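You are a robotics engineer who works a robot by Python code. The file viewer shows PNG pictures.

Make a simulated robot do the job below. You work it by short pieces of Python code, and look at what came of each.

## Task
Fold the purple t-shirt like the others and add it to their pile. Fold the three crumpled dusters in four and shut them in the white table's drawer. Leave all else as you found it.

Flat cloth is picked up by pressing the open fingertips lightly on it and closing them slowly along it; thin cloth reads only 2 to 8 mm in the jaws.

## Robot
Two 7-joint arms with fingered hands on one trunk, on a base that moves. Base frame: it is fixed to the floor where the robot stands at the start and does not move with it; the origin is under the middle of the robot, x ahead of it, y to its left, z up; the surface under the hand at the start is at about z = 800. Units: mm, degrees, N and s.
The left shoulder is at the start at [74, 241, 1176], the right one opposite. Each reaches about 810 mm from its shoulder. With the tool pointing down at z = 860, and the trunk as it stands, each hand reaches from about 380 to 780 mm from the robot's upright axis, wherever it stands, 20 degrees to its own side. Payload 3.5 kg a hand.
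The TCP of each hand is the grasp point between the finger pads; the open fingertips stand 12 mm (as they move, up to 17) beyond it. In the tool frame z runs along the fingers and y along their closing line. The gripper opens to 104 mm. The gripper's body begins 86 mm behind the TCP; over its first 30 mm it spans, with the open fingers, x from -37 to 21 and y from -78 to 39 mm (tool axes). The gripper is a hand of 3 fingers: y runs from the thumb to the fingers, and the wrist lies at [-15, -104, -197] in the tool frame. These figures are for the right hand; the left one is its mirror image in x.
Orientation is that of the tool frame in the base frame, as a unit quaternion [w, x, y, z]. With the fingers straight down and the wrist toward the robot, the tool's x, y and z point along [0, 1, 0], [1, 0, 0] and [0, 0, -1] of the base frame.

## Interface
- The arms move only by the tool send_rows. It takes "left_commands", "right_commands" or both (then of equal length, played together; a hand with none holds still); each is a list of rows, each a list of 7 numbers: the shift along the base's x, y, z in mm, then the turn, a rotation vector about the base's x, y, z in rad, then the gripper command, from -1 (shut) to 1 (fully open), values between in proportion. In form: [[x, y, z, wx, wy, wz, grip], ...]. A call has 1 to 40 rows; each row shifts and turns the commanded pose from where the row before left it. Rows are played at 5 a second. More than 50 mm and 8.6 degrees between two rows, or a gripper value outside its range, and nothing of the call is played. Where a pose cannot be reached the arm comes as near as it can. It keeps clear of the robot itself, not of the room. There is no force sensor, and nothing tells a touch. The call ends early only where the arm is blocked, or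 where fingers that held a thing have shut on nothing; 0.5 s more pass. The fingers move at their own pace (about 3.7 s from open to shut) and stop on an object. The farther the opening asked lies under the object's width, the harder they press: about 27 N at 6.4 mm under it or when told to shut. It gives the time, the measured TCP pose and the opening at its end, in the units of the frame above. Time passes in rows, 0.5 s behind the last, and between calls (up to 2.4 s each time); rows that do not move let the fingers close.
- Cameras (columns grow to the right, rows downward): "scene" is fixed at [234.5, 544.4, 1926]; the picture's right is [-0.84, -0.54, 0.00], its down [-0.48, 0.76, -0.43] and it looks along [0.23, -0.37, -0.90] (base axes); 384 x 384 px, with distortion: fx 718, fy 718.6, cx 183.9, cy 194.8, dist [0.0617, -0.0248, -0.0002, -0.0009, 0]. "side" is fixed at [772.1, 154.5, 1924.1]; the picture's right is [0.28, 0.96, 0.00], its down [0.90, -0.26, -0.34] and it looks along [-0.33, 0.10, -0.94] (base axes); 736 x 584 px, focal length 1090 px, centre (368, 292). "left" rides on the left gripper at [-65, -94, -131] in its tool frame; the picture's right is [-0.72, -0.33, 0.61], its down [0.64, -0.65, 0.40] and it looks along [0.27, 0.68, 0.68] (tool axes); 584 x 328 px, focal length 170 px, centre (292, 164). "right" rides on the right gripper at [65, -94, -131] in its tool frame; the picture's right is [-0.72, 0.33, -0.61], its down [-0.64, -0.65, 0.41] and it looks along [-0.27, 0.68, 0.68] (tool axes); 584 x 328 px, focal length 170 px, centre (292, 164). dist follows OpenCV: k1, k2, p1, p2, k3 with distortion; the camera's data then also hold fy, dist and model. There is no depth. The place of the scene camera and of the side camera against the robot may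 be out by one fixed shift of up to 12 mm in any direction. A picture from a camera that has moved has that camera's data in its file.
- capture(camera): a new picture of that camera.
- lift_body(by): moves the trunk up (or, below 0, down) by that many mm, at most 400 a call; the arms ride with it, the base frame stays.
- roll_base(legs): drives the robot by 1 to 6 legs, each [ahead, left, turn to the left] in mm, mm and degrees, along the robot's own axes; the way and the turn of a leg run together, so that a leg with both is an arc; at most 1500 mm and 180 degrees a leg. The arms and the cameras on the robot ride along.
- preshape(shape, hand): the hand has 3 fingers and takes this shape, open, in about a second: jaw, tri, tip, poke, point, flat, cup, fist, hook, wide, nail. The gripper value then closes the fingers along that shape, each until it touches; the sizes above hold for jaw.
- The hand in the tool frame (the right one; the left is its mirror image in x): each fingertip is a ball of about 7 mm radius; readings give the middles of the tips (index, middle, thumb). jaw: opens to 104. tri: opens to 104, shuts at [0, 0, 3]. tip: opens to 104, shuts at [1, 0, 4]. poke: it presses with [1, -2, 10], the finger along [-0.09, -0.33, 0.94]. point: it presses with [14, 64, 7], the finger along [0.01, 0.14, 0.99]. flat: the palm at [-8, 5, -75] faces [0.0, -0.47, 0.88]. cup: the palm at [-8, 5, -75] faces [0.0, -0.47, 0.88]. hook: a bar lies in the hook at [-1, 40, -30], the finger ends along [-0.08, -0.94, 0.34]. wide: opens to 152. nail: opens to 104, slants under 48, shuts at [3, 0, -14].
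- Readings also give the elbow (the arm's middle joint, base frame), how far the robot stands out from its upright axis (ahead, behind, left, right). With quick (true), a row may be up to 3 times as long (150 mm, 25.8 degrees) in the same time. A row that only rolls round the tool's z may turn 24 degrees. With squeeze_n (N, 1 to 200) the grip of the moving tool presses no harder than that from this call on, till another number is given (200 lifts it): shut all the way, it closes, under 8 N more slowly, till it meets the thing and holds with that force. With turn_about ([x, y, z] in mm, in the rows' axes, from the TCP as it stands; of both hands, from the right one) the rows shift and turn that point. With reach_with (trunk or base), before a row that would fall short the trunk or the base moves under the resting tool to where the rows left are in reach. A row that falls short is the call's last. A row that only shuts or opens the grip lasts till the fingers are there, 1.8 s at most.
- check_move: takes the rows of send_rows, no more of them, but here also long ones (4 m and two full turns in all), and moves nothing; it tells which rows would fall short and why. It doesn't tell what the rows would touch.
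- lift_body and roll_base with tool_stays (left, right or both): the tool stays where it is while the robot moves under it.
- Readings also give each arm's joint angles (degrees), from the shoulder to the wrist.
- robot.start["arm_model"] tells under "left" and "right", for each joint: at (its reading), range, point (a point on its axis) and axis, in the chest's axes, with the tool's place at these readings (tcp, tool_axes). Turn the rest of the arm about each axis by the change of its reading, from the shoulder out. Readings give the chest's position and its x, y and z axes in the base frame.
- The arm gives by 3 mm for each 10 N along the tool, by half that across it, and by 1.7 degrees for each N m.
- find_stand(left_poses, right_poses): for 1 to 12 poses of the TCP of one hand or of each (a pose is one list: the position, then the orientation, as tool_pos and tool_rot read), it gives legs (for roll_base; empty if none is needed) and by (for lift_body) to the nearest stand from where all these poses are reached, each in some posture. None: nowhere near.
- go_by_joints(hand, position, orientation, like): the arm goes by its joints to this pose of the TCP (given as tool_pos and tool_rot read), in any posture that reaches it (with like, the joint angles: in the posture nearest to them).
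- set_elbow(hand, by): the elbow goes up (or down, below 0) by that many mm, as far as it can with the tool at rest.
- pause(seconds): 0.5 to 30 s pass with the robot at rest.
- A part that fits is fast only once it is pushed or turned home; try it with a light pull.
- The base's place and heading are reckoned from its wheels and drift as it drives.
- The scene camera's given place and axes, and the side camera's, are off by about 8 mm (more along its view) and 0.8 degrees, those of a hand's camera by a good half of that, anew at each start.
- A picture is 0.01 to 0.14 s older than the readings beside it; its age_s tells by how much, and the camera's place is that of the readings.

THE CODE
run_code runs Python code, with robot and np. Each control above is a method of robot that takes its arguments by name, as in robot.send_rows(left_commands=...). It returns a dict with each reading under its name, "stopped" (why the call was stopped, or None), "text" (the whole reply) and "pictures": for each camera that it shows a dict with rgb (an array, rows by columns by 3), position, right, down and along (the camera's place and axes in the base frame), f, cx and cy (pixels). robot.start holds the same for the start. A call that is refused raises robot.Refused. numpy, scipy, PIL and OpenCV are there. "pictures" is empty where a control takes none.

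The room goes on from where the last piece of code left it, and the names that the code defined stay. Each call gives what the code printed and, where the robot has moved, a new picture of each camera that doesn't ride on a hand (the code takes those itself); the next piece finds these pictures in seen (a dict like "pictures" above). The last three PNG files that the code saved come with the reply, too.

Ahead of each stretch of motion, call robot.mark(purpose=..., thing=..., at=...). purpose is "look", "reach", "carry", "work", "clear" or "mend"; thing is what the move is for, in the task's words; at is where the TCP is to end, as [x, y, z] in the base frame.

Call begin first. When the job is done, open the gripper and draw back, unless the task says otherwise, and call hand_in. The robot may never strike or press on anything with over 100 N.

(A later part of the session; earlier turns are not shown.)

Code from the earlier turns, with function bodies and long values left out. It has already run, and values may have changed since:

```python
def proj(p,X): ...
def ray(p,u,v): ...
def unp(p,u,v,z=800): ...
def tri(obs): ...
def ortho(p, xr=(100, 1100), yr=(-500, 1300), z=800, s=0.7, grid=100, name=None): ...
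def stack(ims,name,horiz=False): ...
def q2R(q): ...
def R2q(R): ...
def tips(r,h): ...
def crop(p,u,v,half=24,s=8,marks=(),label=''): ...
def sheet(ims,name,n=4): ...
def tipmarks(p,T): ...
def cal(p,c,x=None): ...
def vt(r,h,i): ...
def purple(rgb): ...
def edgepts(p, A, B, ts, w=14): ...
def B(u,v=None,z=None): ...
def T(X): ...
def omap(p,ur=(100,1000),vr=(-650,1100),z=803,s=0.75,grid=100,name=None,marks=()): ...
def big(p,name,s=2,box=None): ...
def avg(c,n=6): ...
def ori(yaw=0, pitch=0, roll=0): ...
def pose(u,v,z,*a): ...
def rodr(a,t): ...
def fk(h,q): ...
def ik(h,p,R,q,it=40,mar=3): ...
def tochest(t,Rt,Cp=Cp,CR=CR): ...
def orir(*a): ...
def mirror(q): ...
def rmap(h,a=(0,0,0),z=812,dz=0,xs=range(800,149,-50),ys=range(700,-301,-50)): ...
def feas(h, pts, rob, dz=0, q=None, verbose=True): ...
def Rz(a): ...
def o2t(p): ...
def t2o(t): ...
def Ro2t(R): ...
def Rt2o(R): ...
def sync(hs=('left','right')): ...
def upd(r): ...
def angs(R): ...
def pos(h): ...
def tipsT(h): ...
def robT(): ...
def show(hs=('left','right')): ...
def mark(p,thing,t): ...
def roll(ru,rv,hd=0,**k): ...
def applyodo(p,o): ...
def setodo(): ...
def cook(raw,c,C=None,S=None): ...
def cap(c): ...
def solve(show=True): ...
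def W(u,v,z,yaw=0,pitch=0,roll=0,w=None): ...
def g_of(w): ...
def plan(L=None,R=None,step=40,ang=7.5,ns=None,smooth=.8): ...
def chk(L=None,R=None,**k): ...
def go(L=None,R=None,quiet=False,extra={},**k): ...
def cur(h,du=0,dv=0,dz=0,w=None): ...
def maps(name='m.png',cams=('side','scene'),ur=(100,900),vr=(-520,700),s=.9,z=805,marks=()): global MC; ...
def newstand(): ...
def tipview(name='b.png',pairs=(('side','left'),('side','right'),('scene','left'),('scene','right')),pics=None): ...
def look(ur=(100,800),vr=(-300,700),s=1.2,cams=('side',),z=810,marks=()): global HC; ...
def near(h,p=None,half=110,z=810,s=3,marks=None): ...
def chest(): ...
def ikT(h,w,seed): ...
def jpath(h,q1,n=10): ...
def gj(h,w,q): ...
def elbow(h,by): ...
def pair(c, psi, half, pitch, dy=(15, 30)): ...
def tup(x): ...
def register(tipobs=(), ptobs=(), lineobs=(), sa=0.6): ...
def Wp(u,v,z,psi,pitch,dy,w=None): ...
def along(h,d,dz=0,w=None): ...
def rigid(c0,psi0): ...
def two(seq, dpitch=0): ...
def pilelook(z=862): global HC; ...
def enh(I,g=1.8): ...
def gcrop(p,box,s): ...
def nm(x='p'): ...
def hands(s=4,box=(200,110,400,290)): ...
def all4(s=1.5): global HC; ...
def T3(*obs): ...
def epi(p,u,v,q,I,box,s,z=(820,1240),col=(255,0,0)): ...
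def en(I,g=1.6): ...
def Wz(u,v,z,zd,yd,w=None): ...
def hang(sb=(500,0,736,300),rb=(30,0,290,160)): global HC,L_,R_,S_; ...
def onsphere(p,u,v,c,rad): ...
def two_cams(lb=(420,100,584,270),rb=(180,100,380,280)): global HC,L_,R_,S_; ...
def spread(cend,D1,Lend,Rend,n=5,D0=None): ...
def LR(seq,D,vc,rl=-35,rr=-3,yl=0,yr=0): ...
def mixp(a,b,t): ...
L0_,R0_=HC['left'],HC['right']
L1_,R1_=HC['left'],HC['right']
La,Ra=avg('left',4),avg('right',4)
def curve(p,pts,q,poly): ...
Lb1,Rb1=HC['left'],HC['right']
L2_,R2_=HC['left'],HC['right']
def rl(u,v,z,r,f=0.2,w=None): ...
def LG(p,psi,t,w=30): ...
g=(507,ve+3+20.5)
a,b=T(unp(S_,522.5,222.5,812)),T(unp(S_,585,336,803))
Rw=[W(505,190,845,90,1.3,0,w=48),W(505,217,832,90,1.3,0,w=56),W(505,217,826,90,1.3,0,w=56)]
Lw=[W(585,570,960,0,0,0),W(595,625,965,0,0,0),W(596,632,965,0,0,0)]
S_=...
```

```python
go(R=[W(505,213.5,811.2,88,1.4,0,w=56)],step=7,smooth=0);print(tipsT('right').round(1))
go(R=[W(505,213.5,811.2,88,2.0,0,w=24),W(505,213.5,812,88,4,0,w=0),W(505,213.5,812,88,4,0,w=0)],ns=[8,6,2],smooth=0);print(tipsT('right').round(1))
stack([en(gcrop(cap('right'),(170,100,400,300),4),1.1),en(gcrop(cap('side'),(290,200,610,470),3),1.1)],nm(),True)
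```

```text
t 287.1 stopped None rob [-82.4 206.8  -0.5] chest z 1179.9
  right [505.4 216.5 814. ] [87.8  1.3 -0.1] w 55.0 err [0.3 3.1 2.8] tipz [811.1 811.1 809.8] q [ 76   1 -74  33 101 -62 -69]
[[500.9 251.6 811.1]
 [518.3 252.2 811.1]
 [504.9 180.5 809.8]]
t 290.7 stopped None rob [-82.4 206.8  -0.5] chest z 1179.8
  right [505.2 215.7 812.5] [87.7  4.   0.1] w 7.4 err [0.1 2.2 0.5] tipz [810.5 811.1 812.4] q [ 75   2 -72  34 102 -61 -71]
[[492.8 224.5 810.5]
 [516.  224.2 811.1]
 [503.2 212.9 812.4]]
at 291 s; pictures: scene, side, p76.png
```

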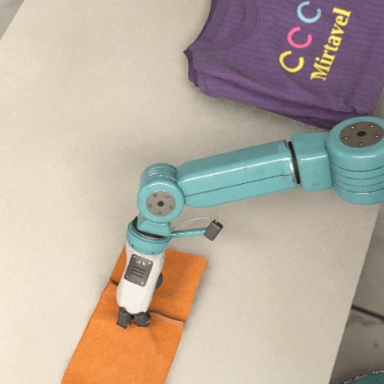

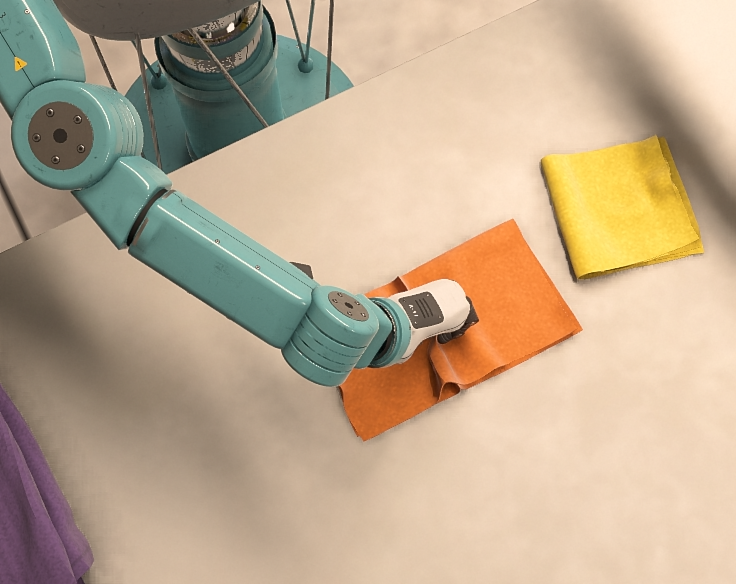

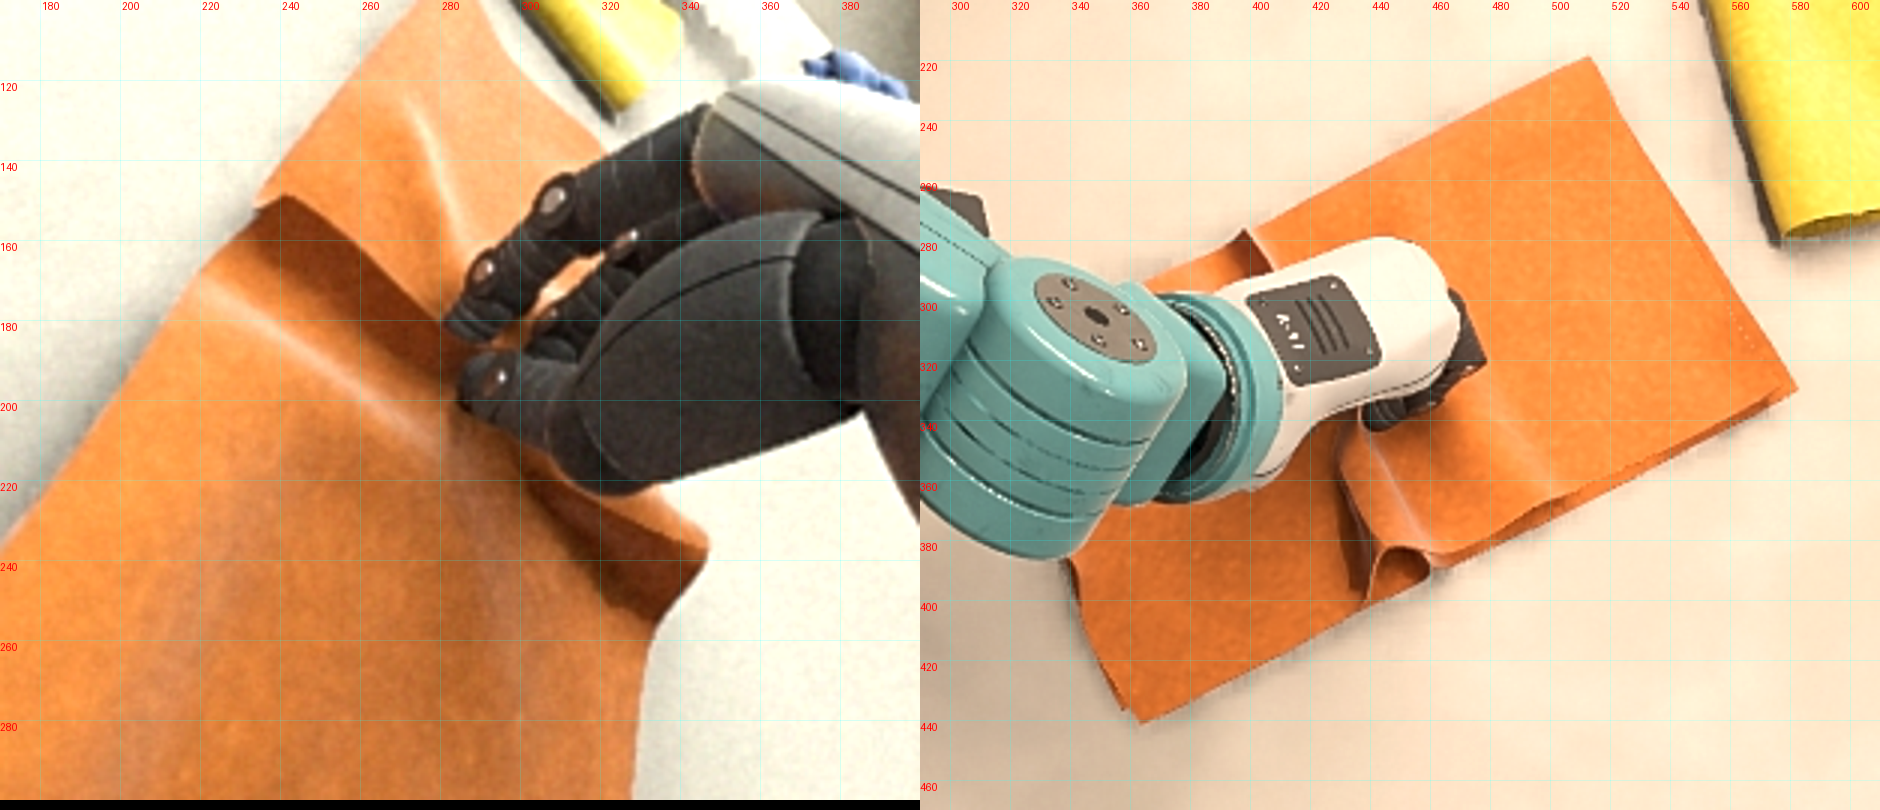

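```python
mark('work','orange duster',(455,335,968))
Rw=[W(503,220,850,88,3,0),W(488,255,920,88,3,0),W(462,315,962,88,5,0),W(455,335,968,88,8,0)]
if chk(R=Rw):
    go(R=Rw,step=[14,22,25,15])
    all4()
```

```text
6 rows: every row is in reach
t 293.9 stopped None rob [-82.4 206.8  -0.5] chest z 1179.8
  right [455.1 337.1 968.3] [87.6  8.1 -0.1] w 2.2 err [0.1 2.1 0.3] tipz [965.6 966.  968.8] q [ 88   0 -76  59  99 -58 -38]
at 294 s; pictures: scene, side, a77.png
```

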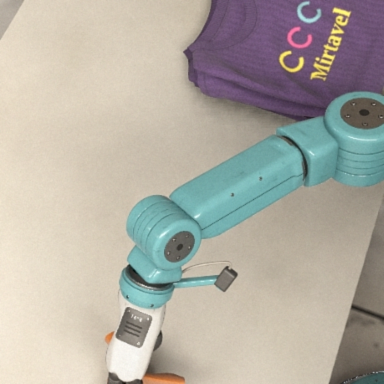

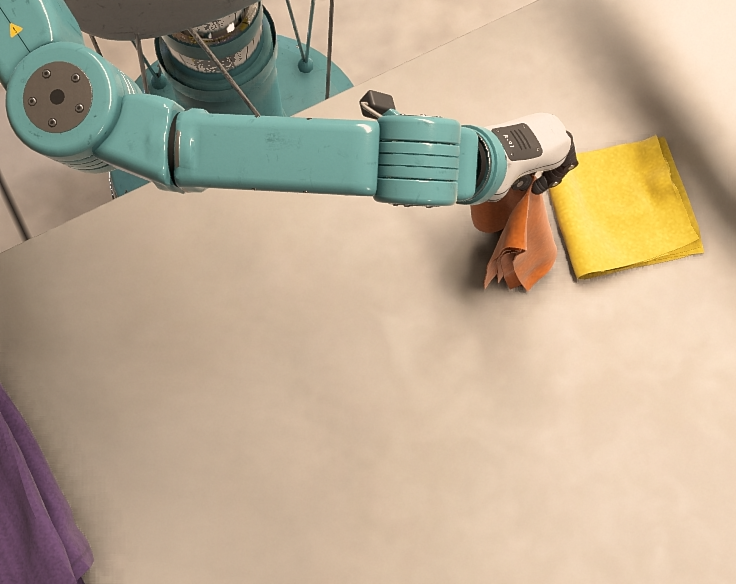

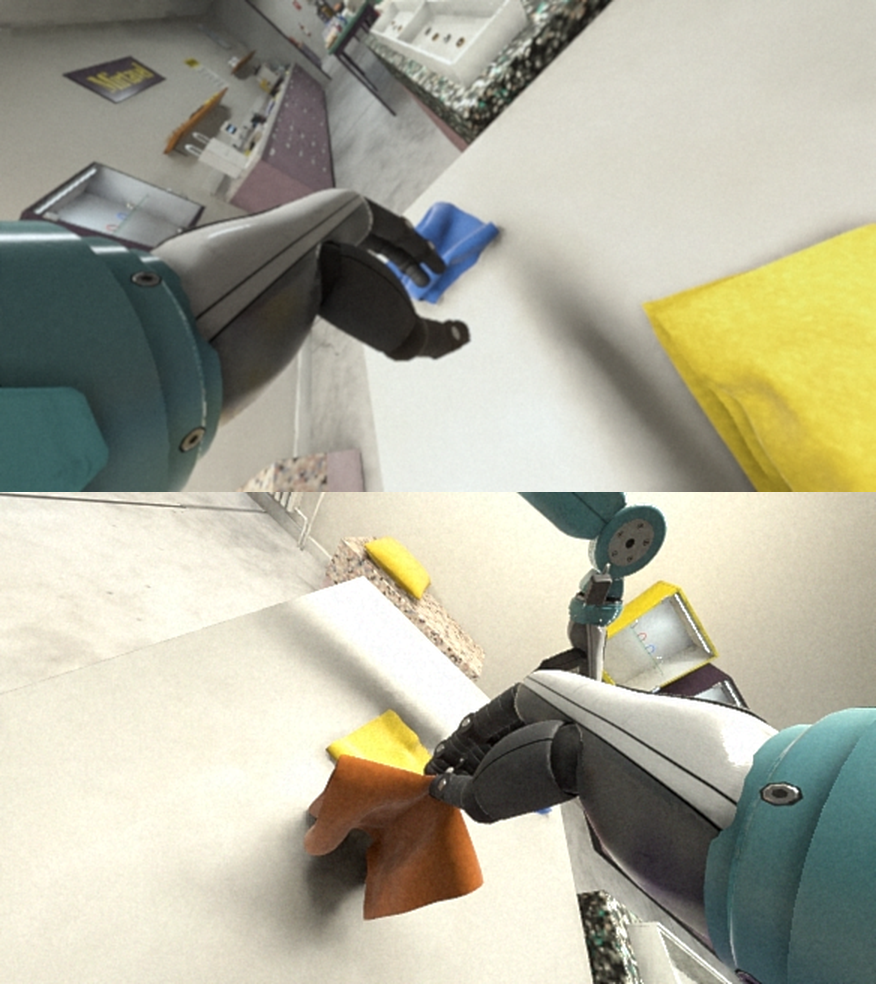

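```python
S_=avg('side',2);R_=avg('right',3)
stack([en(gcrop(S_,(450,170,590,310),6),1.25),en(gcrop(R_,(185,150,345,300),5.5),1.5)],nm(),True)
```

```text
at 295 s; pictures: p78.png
```

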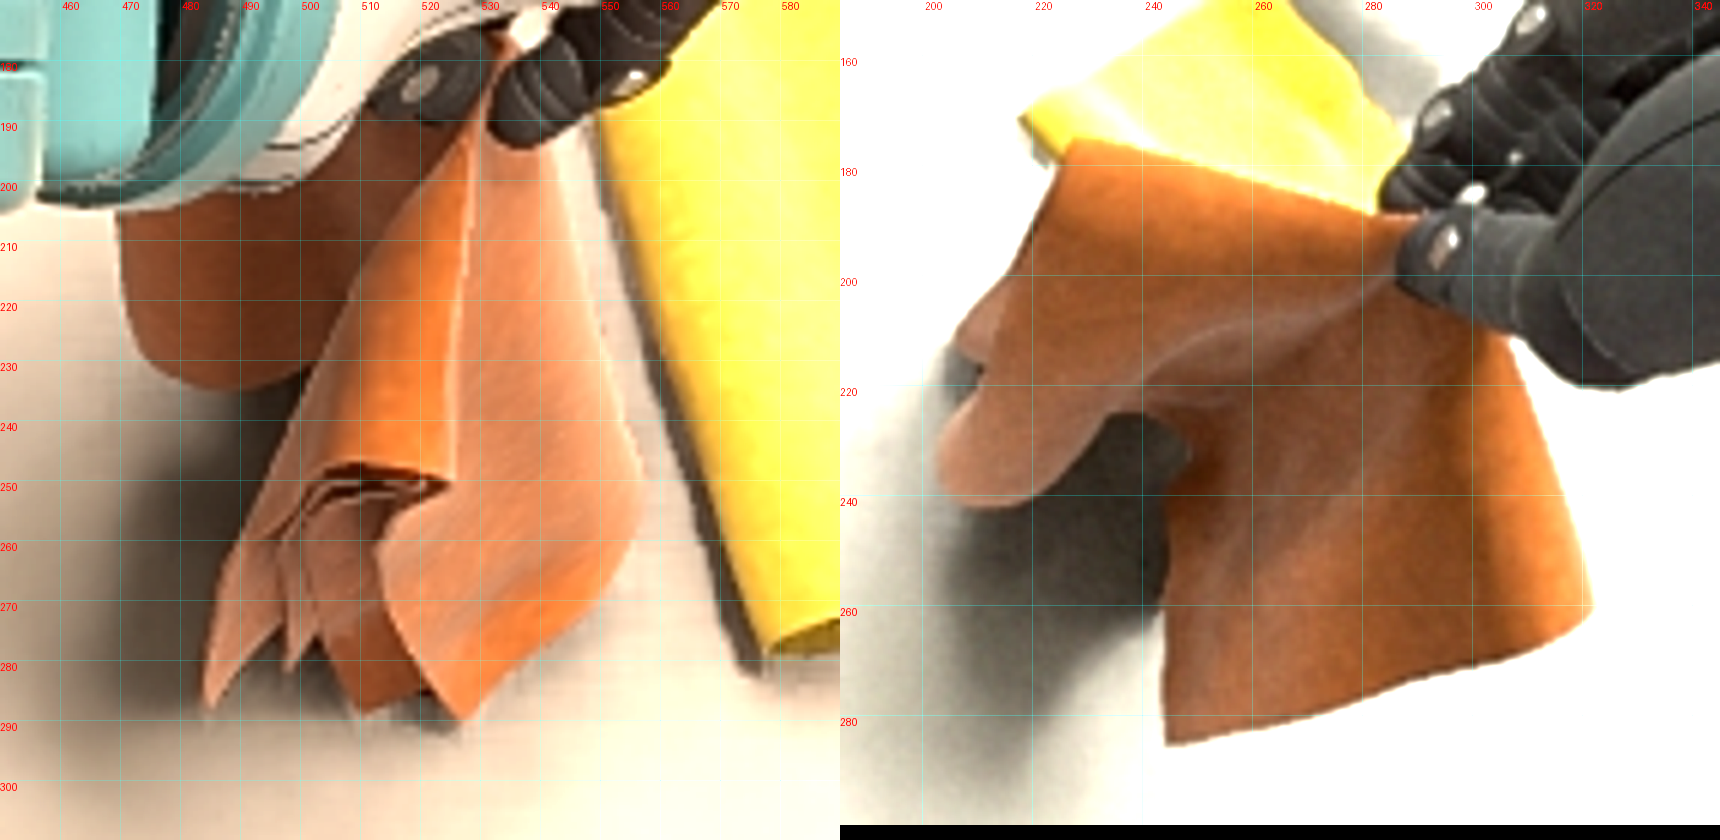

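```python
T3((S_,484,289),(R_,244,285.5));T3((S_,526,250),(R_,322,261))
Rw=[W(455,300,965,88,13,0),W(455,264,935,88,19,0),W(455,232,892,88,24,0),W(455,205,850,88,26,0),W(455,186,826,88,26,0)]
mark('work','orange duster',(455,186,826))
if chk(R=Rw):
    go(R=Rw,step=16)
    S_=cap('side');R_=cap('right');C_=cap('scene')
    stack([omap(S_,ur=(340,580),vr=(120,420),z=806,s=3,grid=20,marks=tipsT('right')),en(gcrop(R_,(150,70,400,290),3.3),1.15)],nm(),True)
```

```text
[(484, 289), (244, 285.5)] [498. 280. 844.] [0.2 0.2] dist to left TCP 386.0
[(526, 250), (322, 261)] [514. 301. 959.] [2.1 2.1] dist to left TCP 342.0
8 rows: every row is in reach
t 298.2 stopped None rob [-82.4 206.8  -0.5] chest z 1178.9
  right [455.8 187.6 826.3] [87.9 26.2  0.1] w 2.2 err [0.8 1.6 0.3] tipz [826.7 826.4 824.9] q [ 60  22 -62  62 116 -56 -79]
at 298 s; pictures: scene, side, p79.png
```

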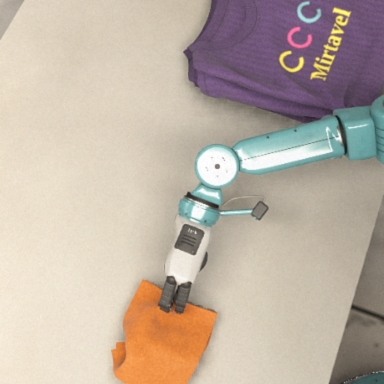

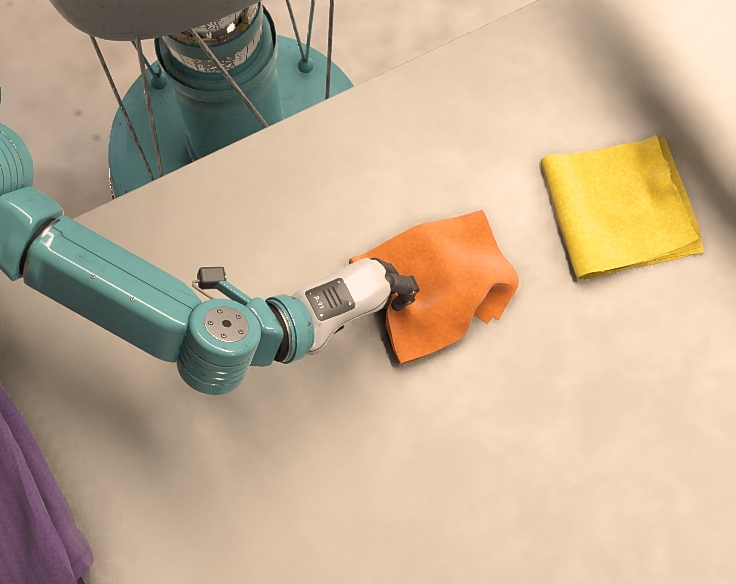

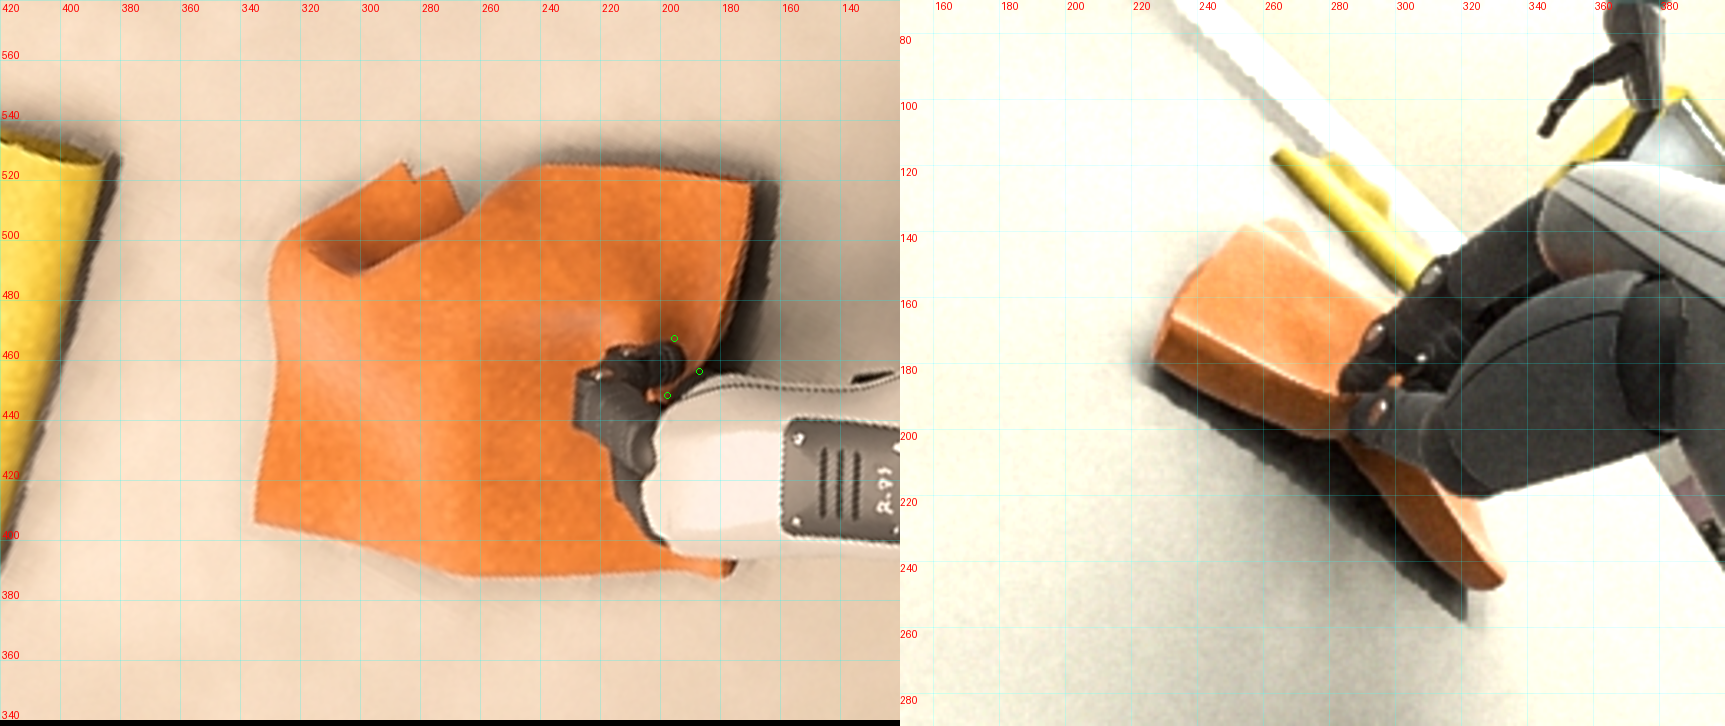

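```python
mark('mend','orange duster',(436,322,828))
Rw=[W(452,170,875,88,17,0),W(446,150,930,88,4,0),W(442,150,948,88,-5,0)]
R2=[W(440,195,922,88,-11,0),W(438,242,897,88,-14,0),W(437,288,860,88,-14,0),W(436,322,829,88,-13,0)]
if chk(R=Rw+R2):
    go(R=Rw,step=22)
    S_=cap('side');R_=cap('right');C_=cap('scene')
    stack([en(gcrop(S_,(270,200,450,380),4),1.25),en(gcrop(R_,(170,130,360,320),4),1.4)],nm(),True)
```

```text
14 rows: every row is in reach
t 300.2 stopped None rob [-82.4 206.8  -0.5] chest z 1179.6
  right [442.4 152.1 947.8] [87.7 -5.2  0.1] w 2.2 err [ 0.4  2.1 -0.2] tipz [943.  943.7 947.5] q [ 87  26 -77  81  97 -70 -36]
at 301 s; pictures: scene, side, p80.png
```

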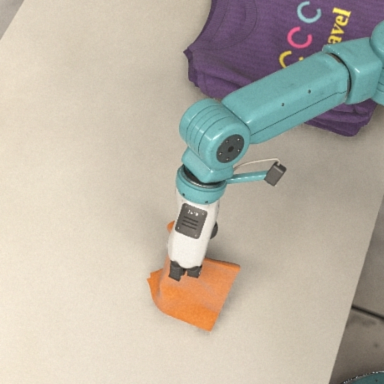

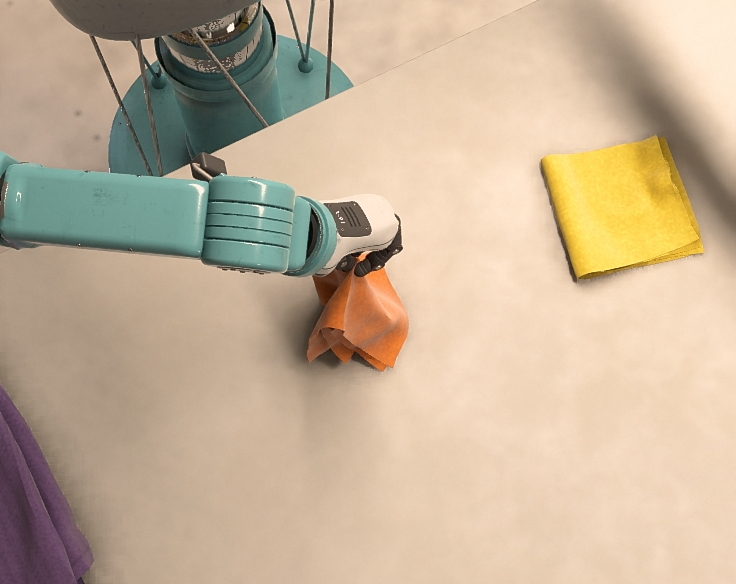

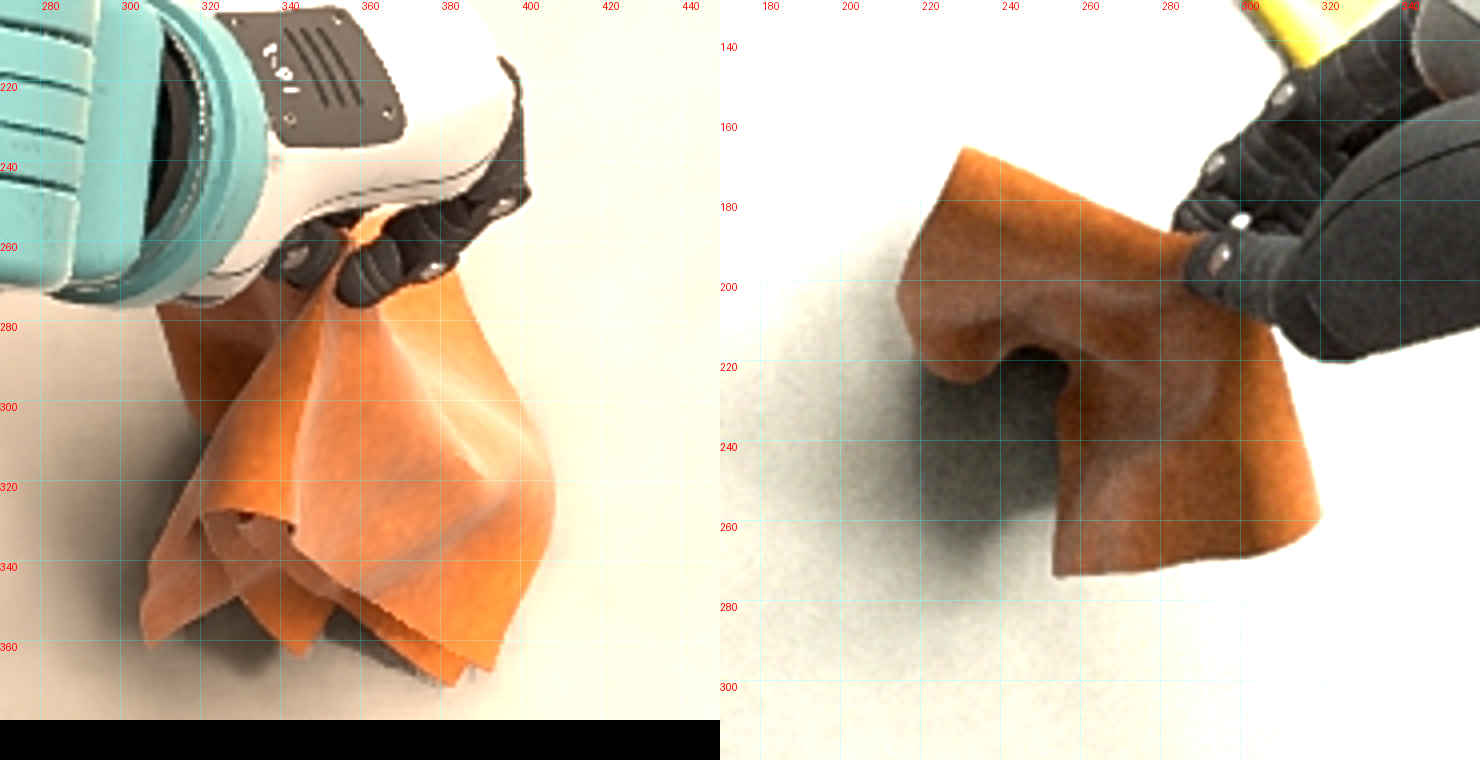

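```python
R2=[W(441,150,974,88,-8,0),W(440,180,968,88,-10,0),W(439,225,942,88,-13,0),W(438,265,908,88,-14,0),W(437,302,866,88,-14,0),W(436,334,830,88,-13,0)]
if chk(R=R2):
    go(R=R2,step=16)
    S_=cap('side');R_=cap('right');C_=cap('scene')
    stack([omap(S_,ur=(320,560),vr=(140,440),z=806,s=3,grid=20,marks=tipsT('right')),en(gcrop(R_,(130,100,380,328),3.3),1.15)],nm(),True)
```

```text
10 rows: every row is in reach
t 305.6 stopped None rob [-82.4 206.8  -0.5] chest z 1178.0
  right [436.4 337.1 830.1] [ 88.  -12.8   0.1] w 2.2 err [0.3 3.1 0.1] tipz [824.3 825.2 829.9] q [ 81 -17 -84  34  87 -63 -42]
at 306 s; pictures: scene, side, p81.png
```

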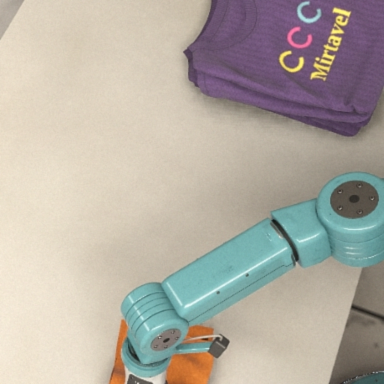

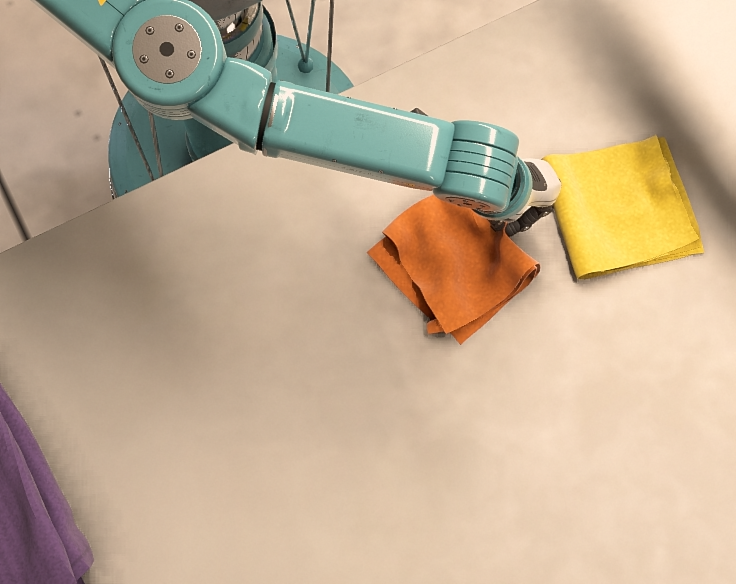

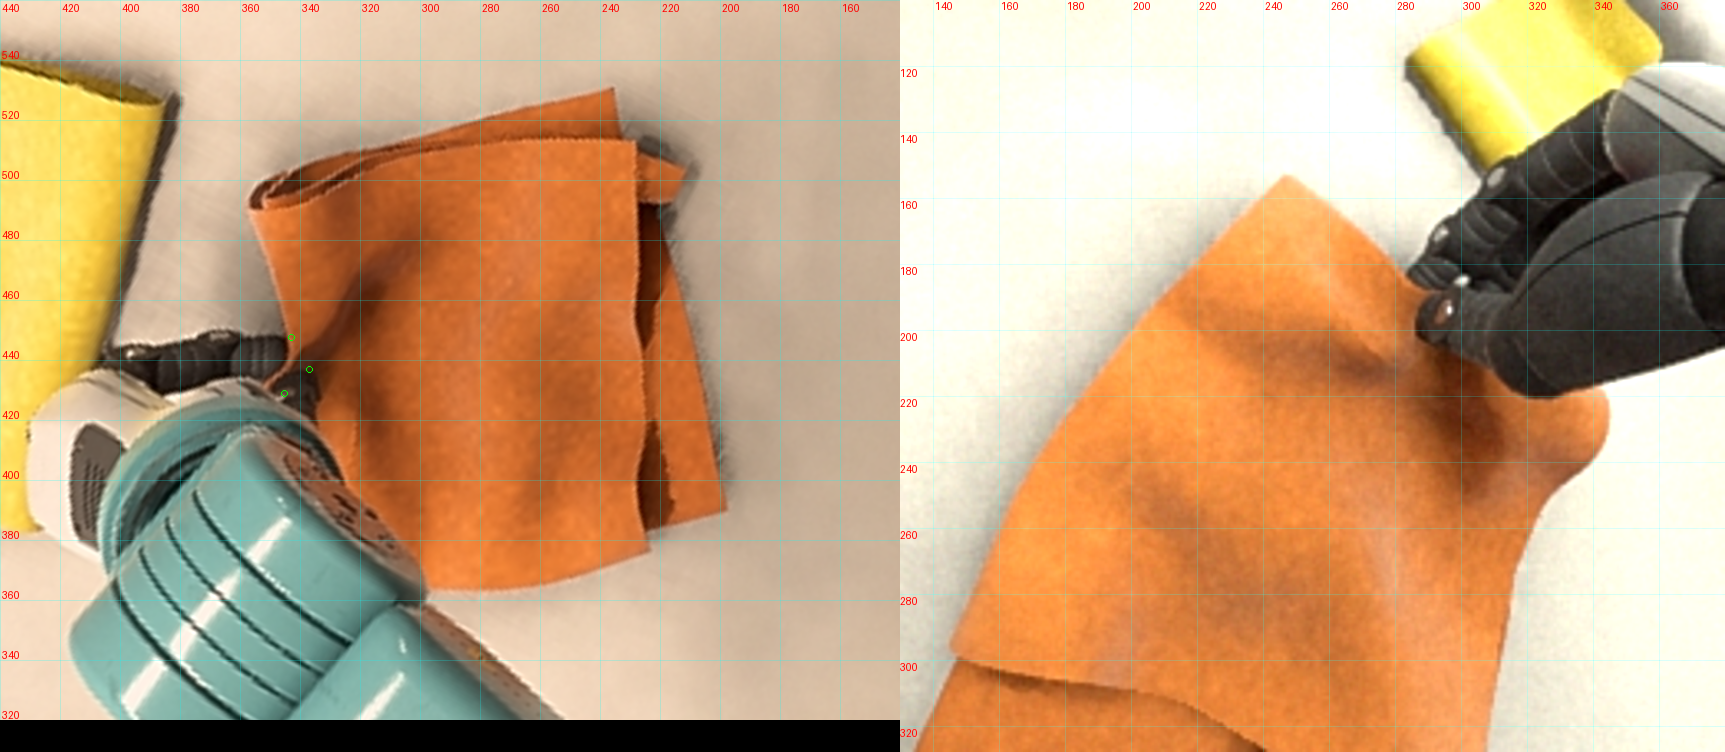

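```python
S_=avg('side',4);C_=avg('scene',4)
stack([en(gcrop(S_,(355,205,495,355),7),1.35),en(gcrop(C_,(100,305,230,384),5),1.1)],nm(),True)
```

```text
at 306 s; pictures: p82.png
```

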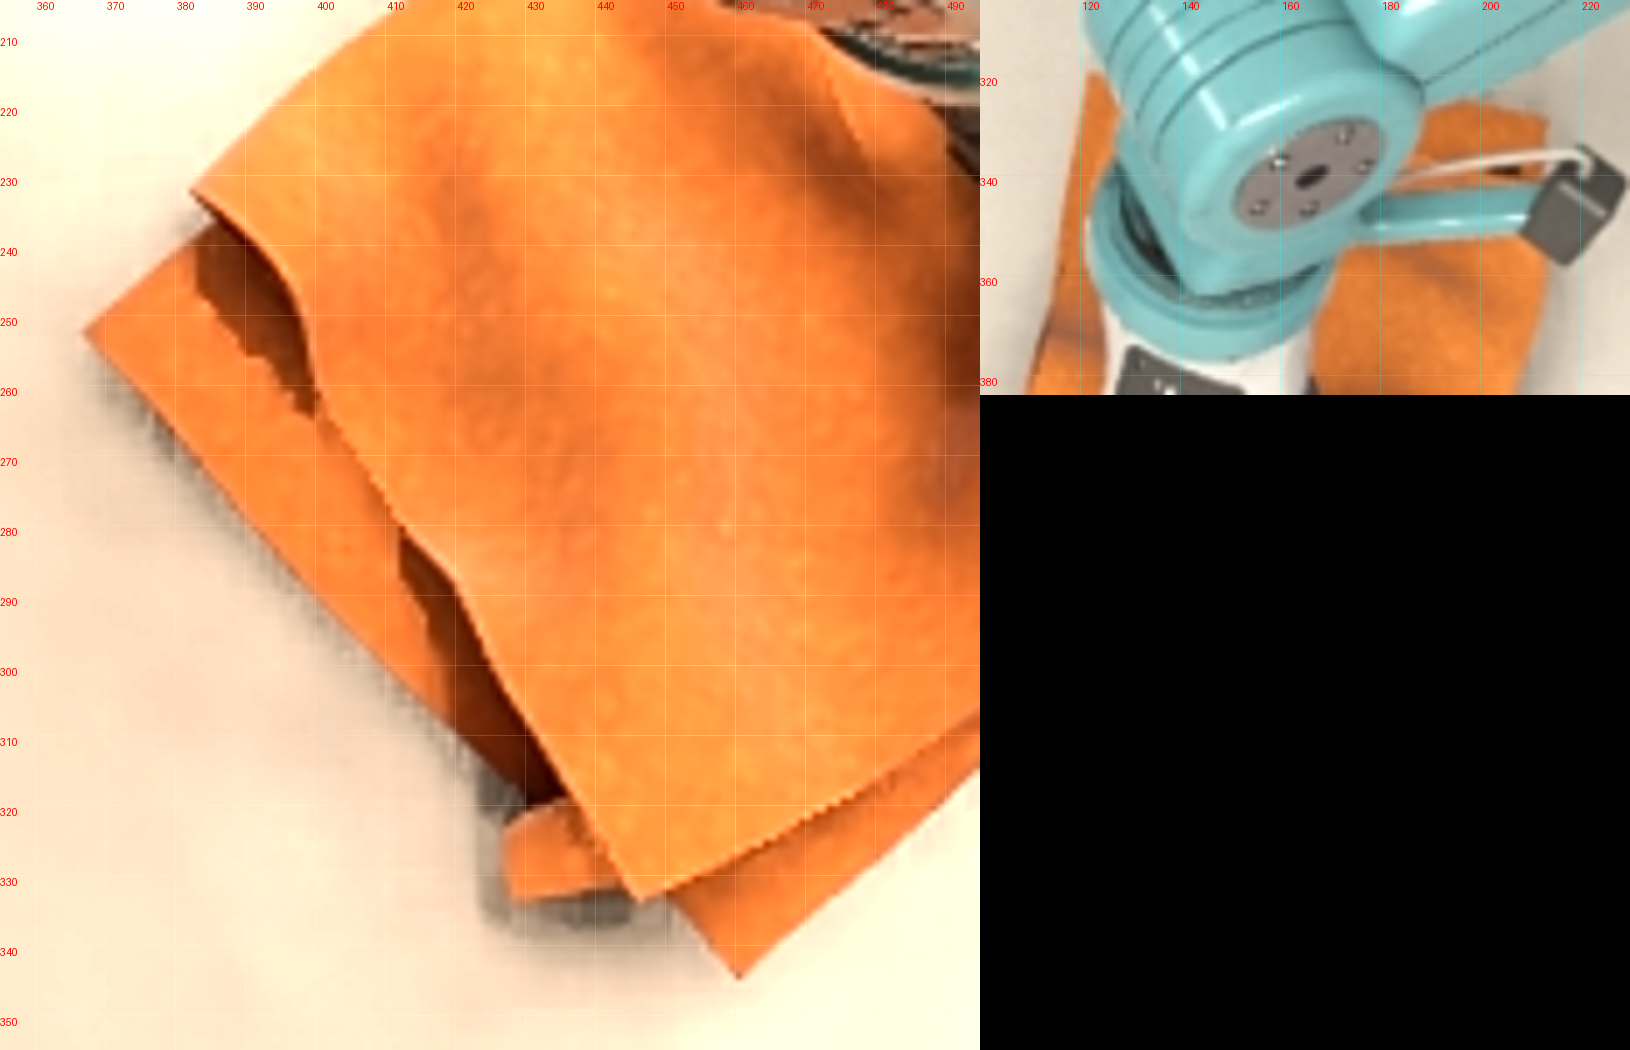

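```python
mark('clear','orange duster',(450,330,930))
Rw=[W(436,338,833,88,-8,0,w=22),W(437,346,862,84,-2,0,w=28),W(455,335,925,55,0,0,w=34),W(480,330,950,35,0,0,w=36)]
if chk(R=Rw):
    go(R=Rw,step=[10,14,28,28],ns=[4,0,0,0])
    S_=avg('side',3);R_=avg('right',2);C_=cap('scene')
    stack([omap(S_,ur=(320,560),vr=(160,420),z=806,s=3,grid=20),en(gcrop(R_,(60,130,380,328),3),1.15)],nm(),True)
```

```text
9 rows: every row is in reach
t 309.2 stopped None rob [-82.4 206.8  -0.5] chest z 1178.8
  right [480.8 332.6 950.8] [34.9 -0.1 -0. ] w 35.5 err [0.7 2.7 0.8] tipz [946.  946.8 947.8] q [ 93  -2 -88  69  60 -61  42]
at 309 s; pictures: scene, side, p83.png
```

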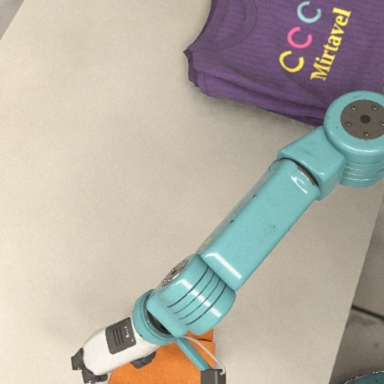

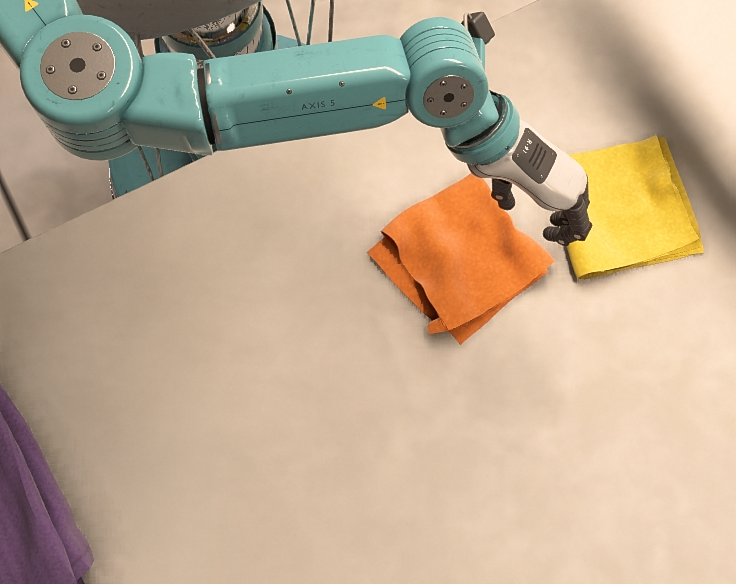

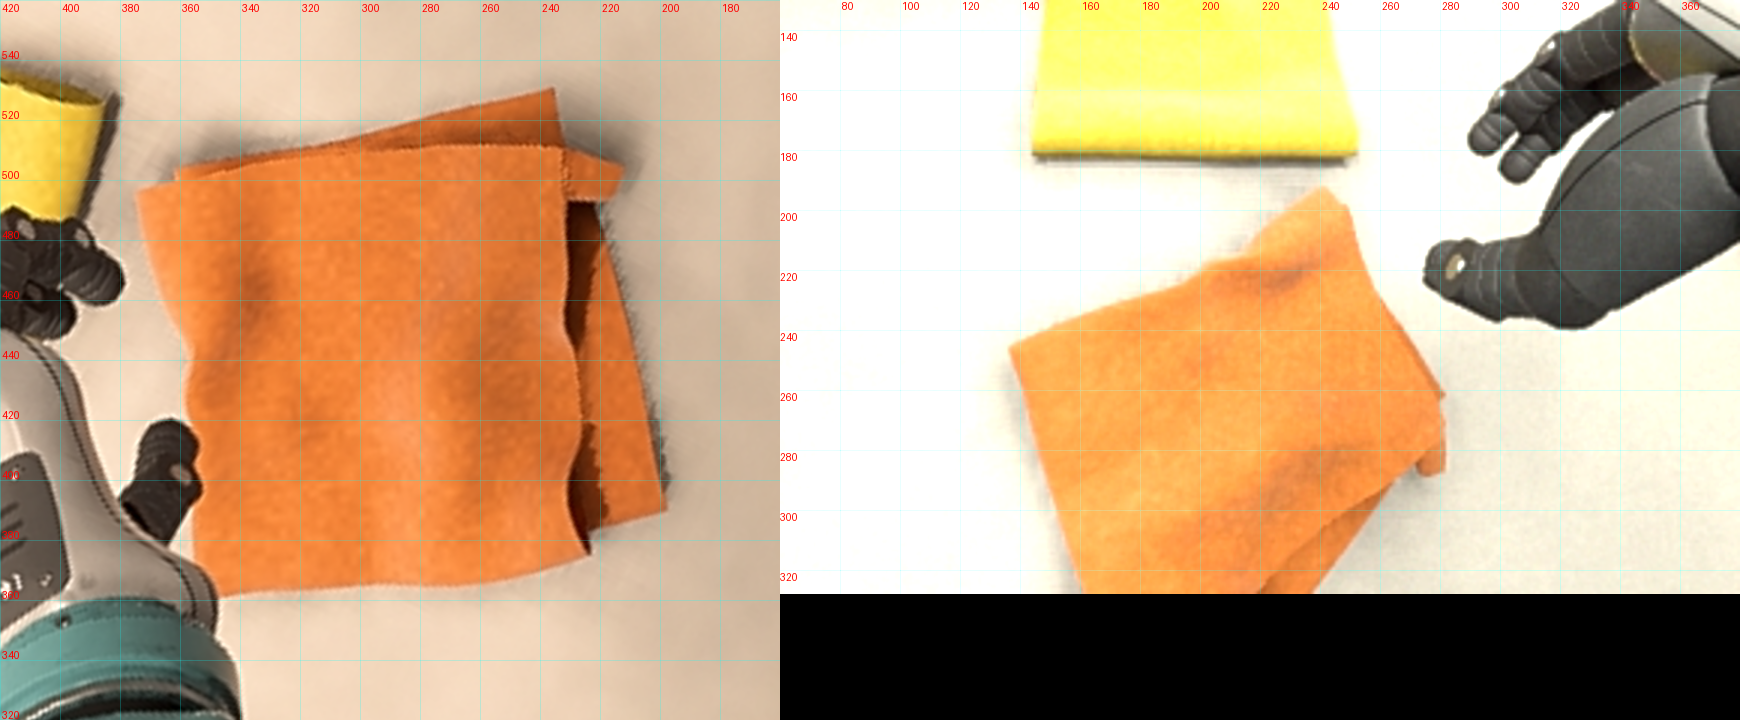

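```python
def sp(u,v,z=806,p=None): return tuple(proj(p or S_,B(np.array([u,v,z],float))).round(1))
for nme,a,b in[('fold far outer',sp(497,375),(240.5,192)),('fold far inner',sp(503,362),(248.5,199)),('L1 far',sp(530,235.5),(281,262)),('L3 far',sp(505,212),(281,286.5)),('L4 far',sp(511,233),(279,270))]:
    print(nme,end=' ');T3((S_,*a),(R_,*b))
stack([en(gcrop(S_,(355,160,565,355),5),1.25),en(gcrop(R_,(120,175,300,328),5),1.05)],nm(),True)
```

```text
fold far outer [(np.float64(555.7), np.float64(261.3)), (240.5, 192)] [499. 373. 814.] [0.2 0.2] dist to left TCP 317.0
fold far inner [(np.float64(548.4), np.float64(271.0)), (248.5, 199)] [506. 357. 818.] [0.7 0.7] dist to left TCP 325.0
L1 far [(np.float64(460.1), np.float64(344.4)), (281, 262)] [529. 237. 802.] [0.2 0.2] dist to left TCP 434.0
L3 far [(np.float64(429.4), np.float64(334.6)), (281, 286.5)] [507. 211. 813.] [0.3 0.3] dist to left TCP 458.0
L4 far [(np.float64(449.3), np.float64(330.5)), (279, 270)] [513. 232. 813.] [0.8 0.8] dist to left TCP 437.0
at 309 s; pictures: p84.png
```

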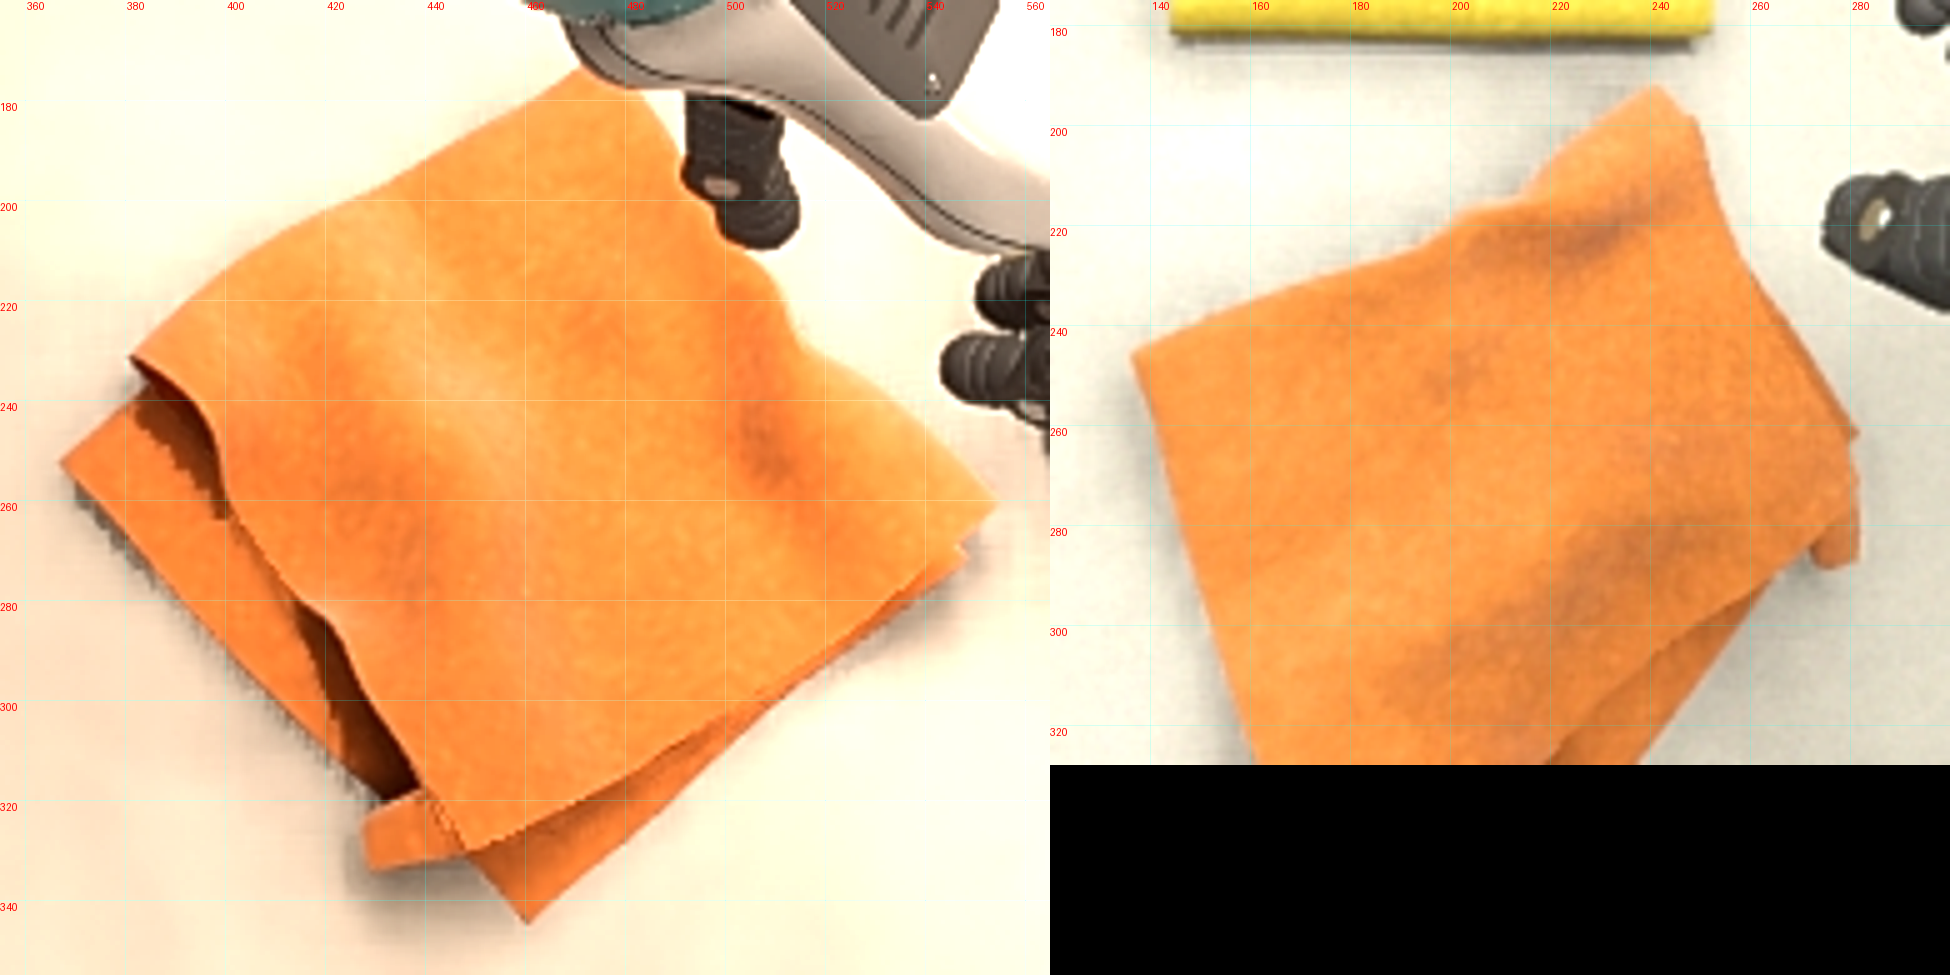

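```python
print([ (n,T(np.array(p['position'])).round()) for n,p in(('Lb1',Lb1),('Rb1',Rb1),('L0',L0_),('R2',R2_),('Ra',Ra),('L1',L1_))])
stack([en(gcrop(Lb1,(270,65,410,170),6.5),1.05),en(gcrop(Rb1,(185,0,280,100),7),1.1)],nm(),True)
stack([en(gcrop(R2_,(240,170,310,230),11),1.1),en(gcrop(L1_,(200,200,290,290),8),1.1)],nm(),True)
```

```text
[('Lb1', array([ 513.,  612., 1033.])), ('Rb1', array([ 423.,  413., 1062.])), ('L0', array([ 470.,  671., 1090.])), ('R2', array([ 462.,  358., 1205.])), ('Ra', array([ 423.,  413., 1062.])), ('L1', array([ 535.,  727., 1007.]))]
at 309 s; pictures: p85.png, p86.png
```

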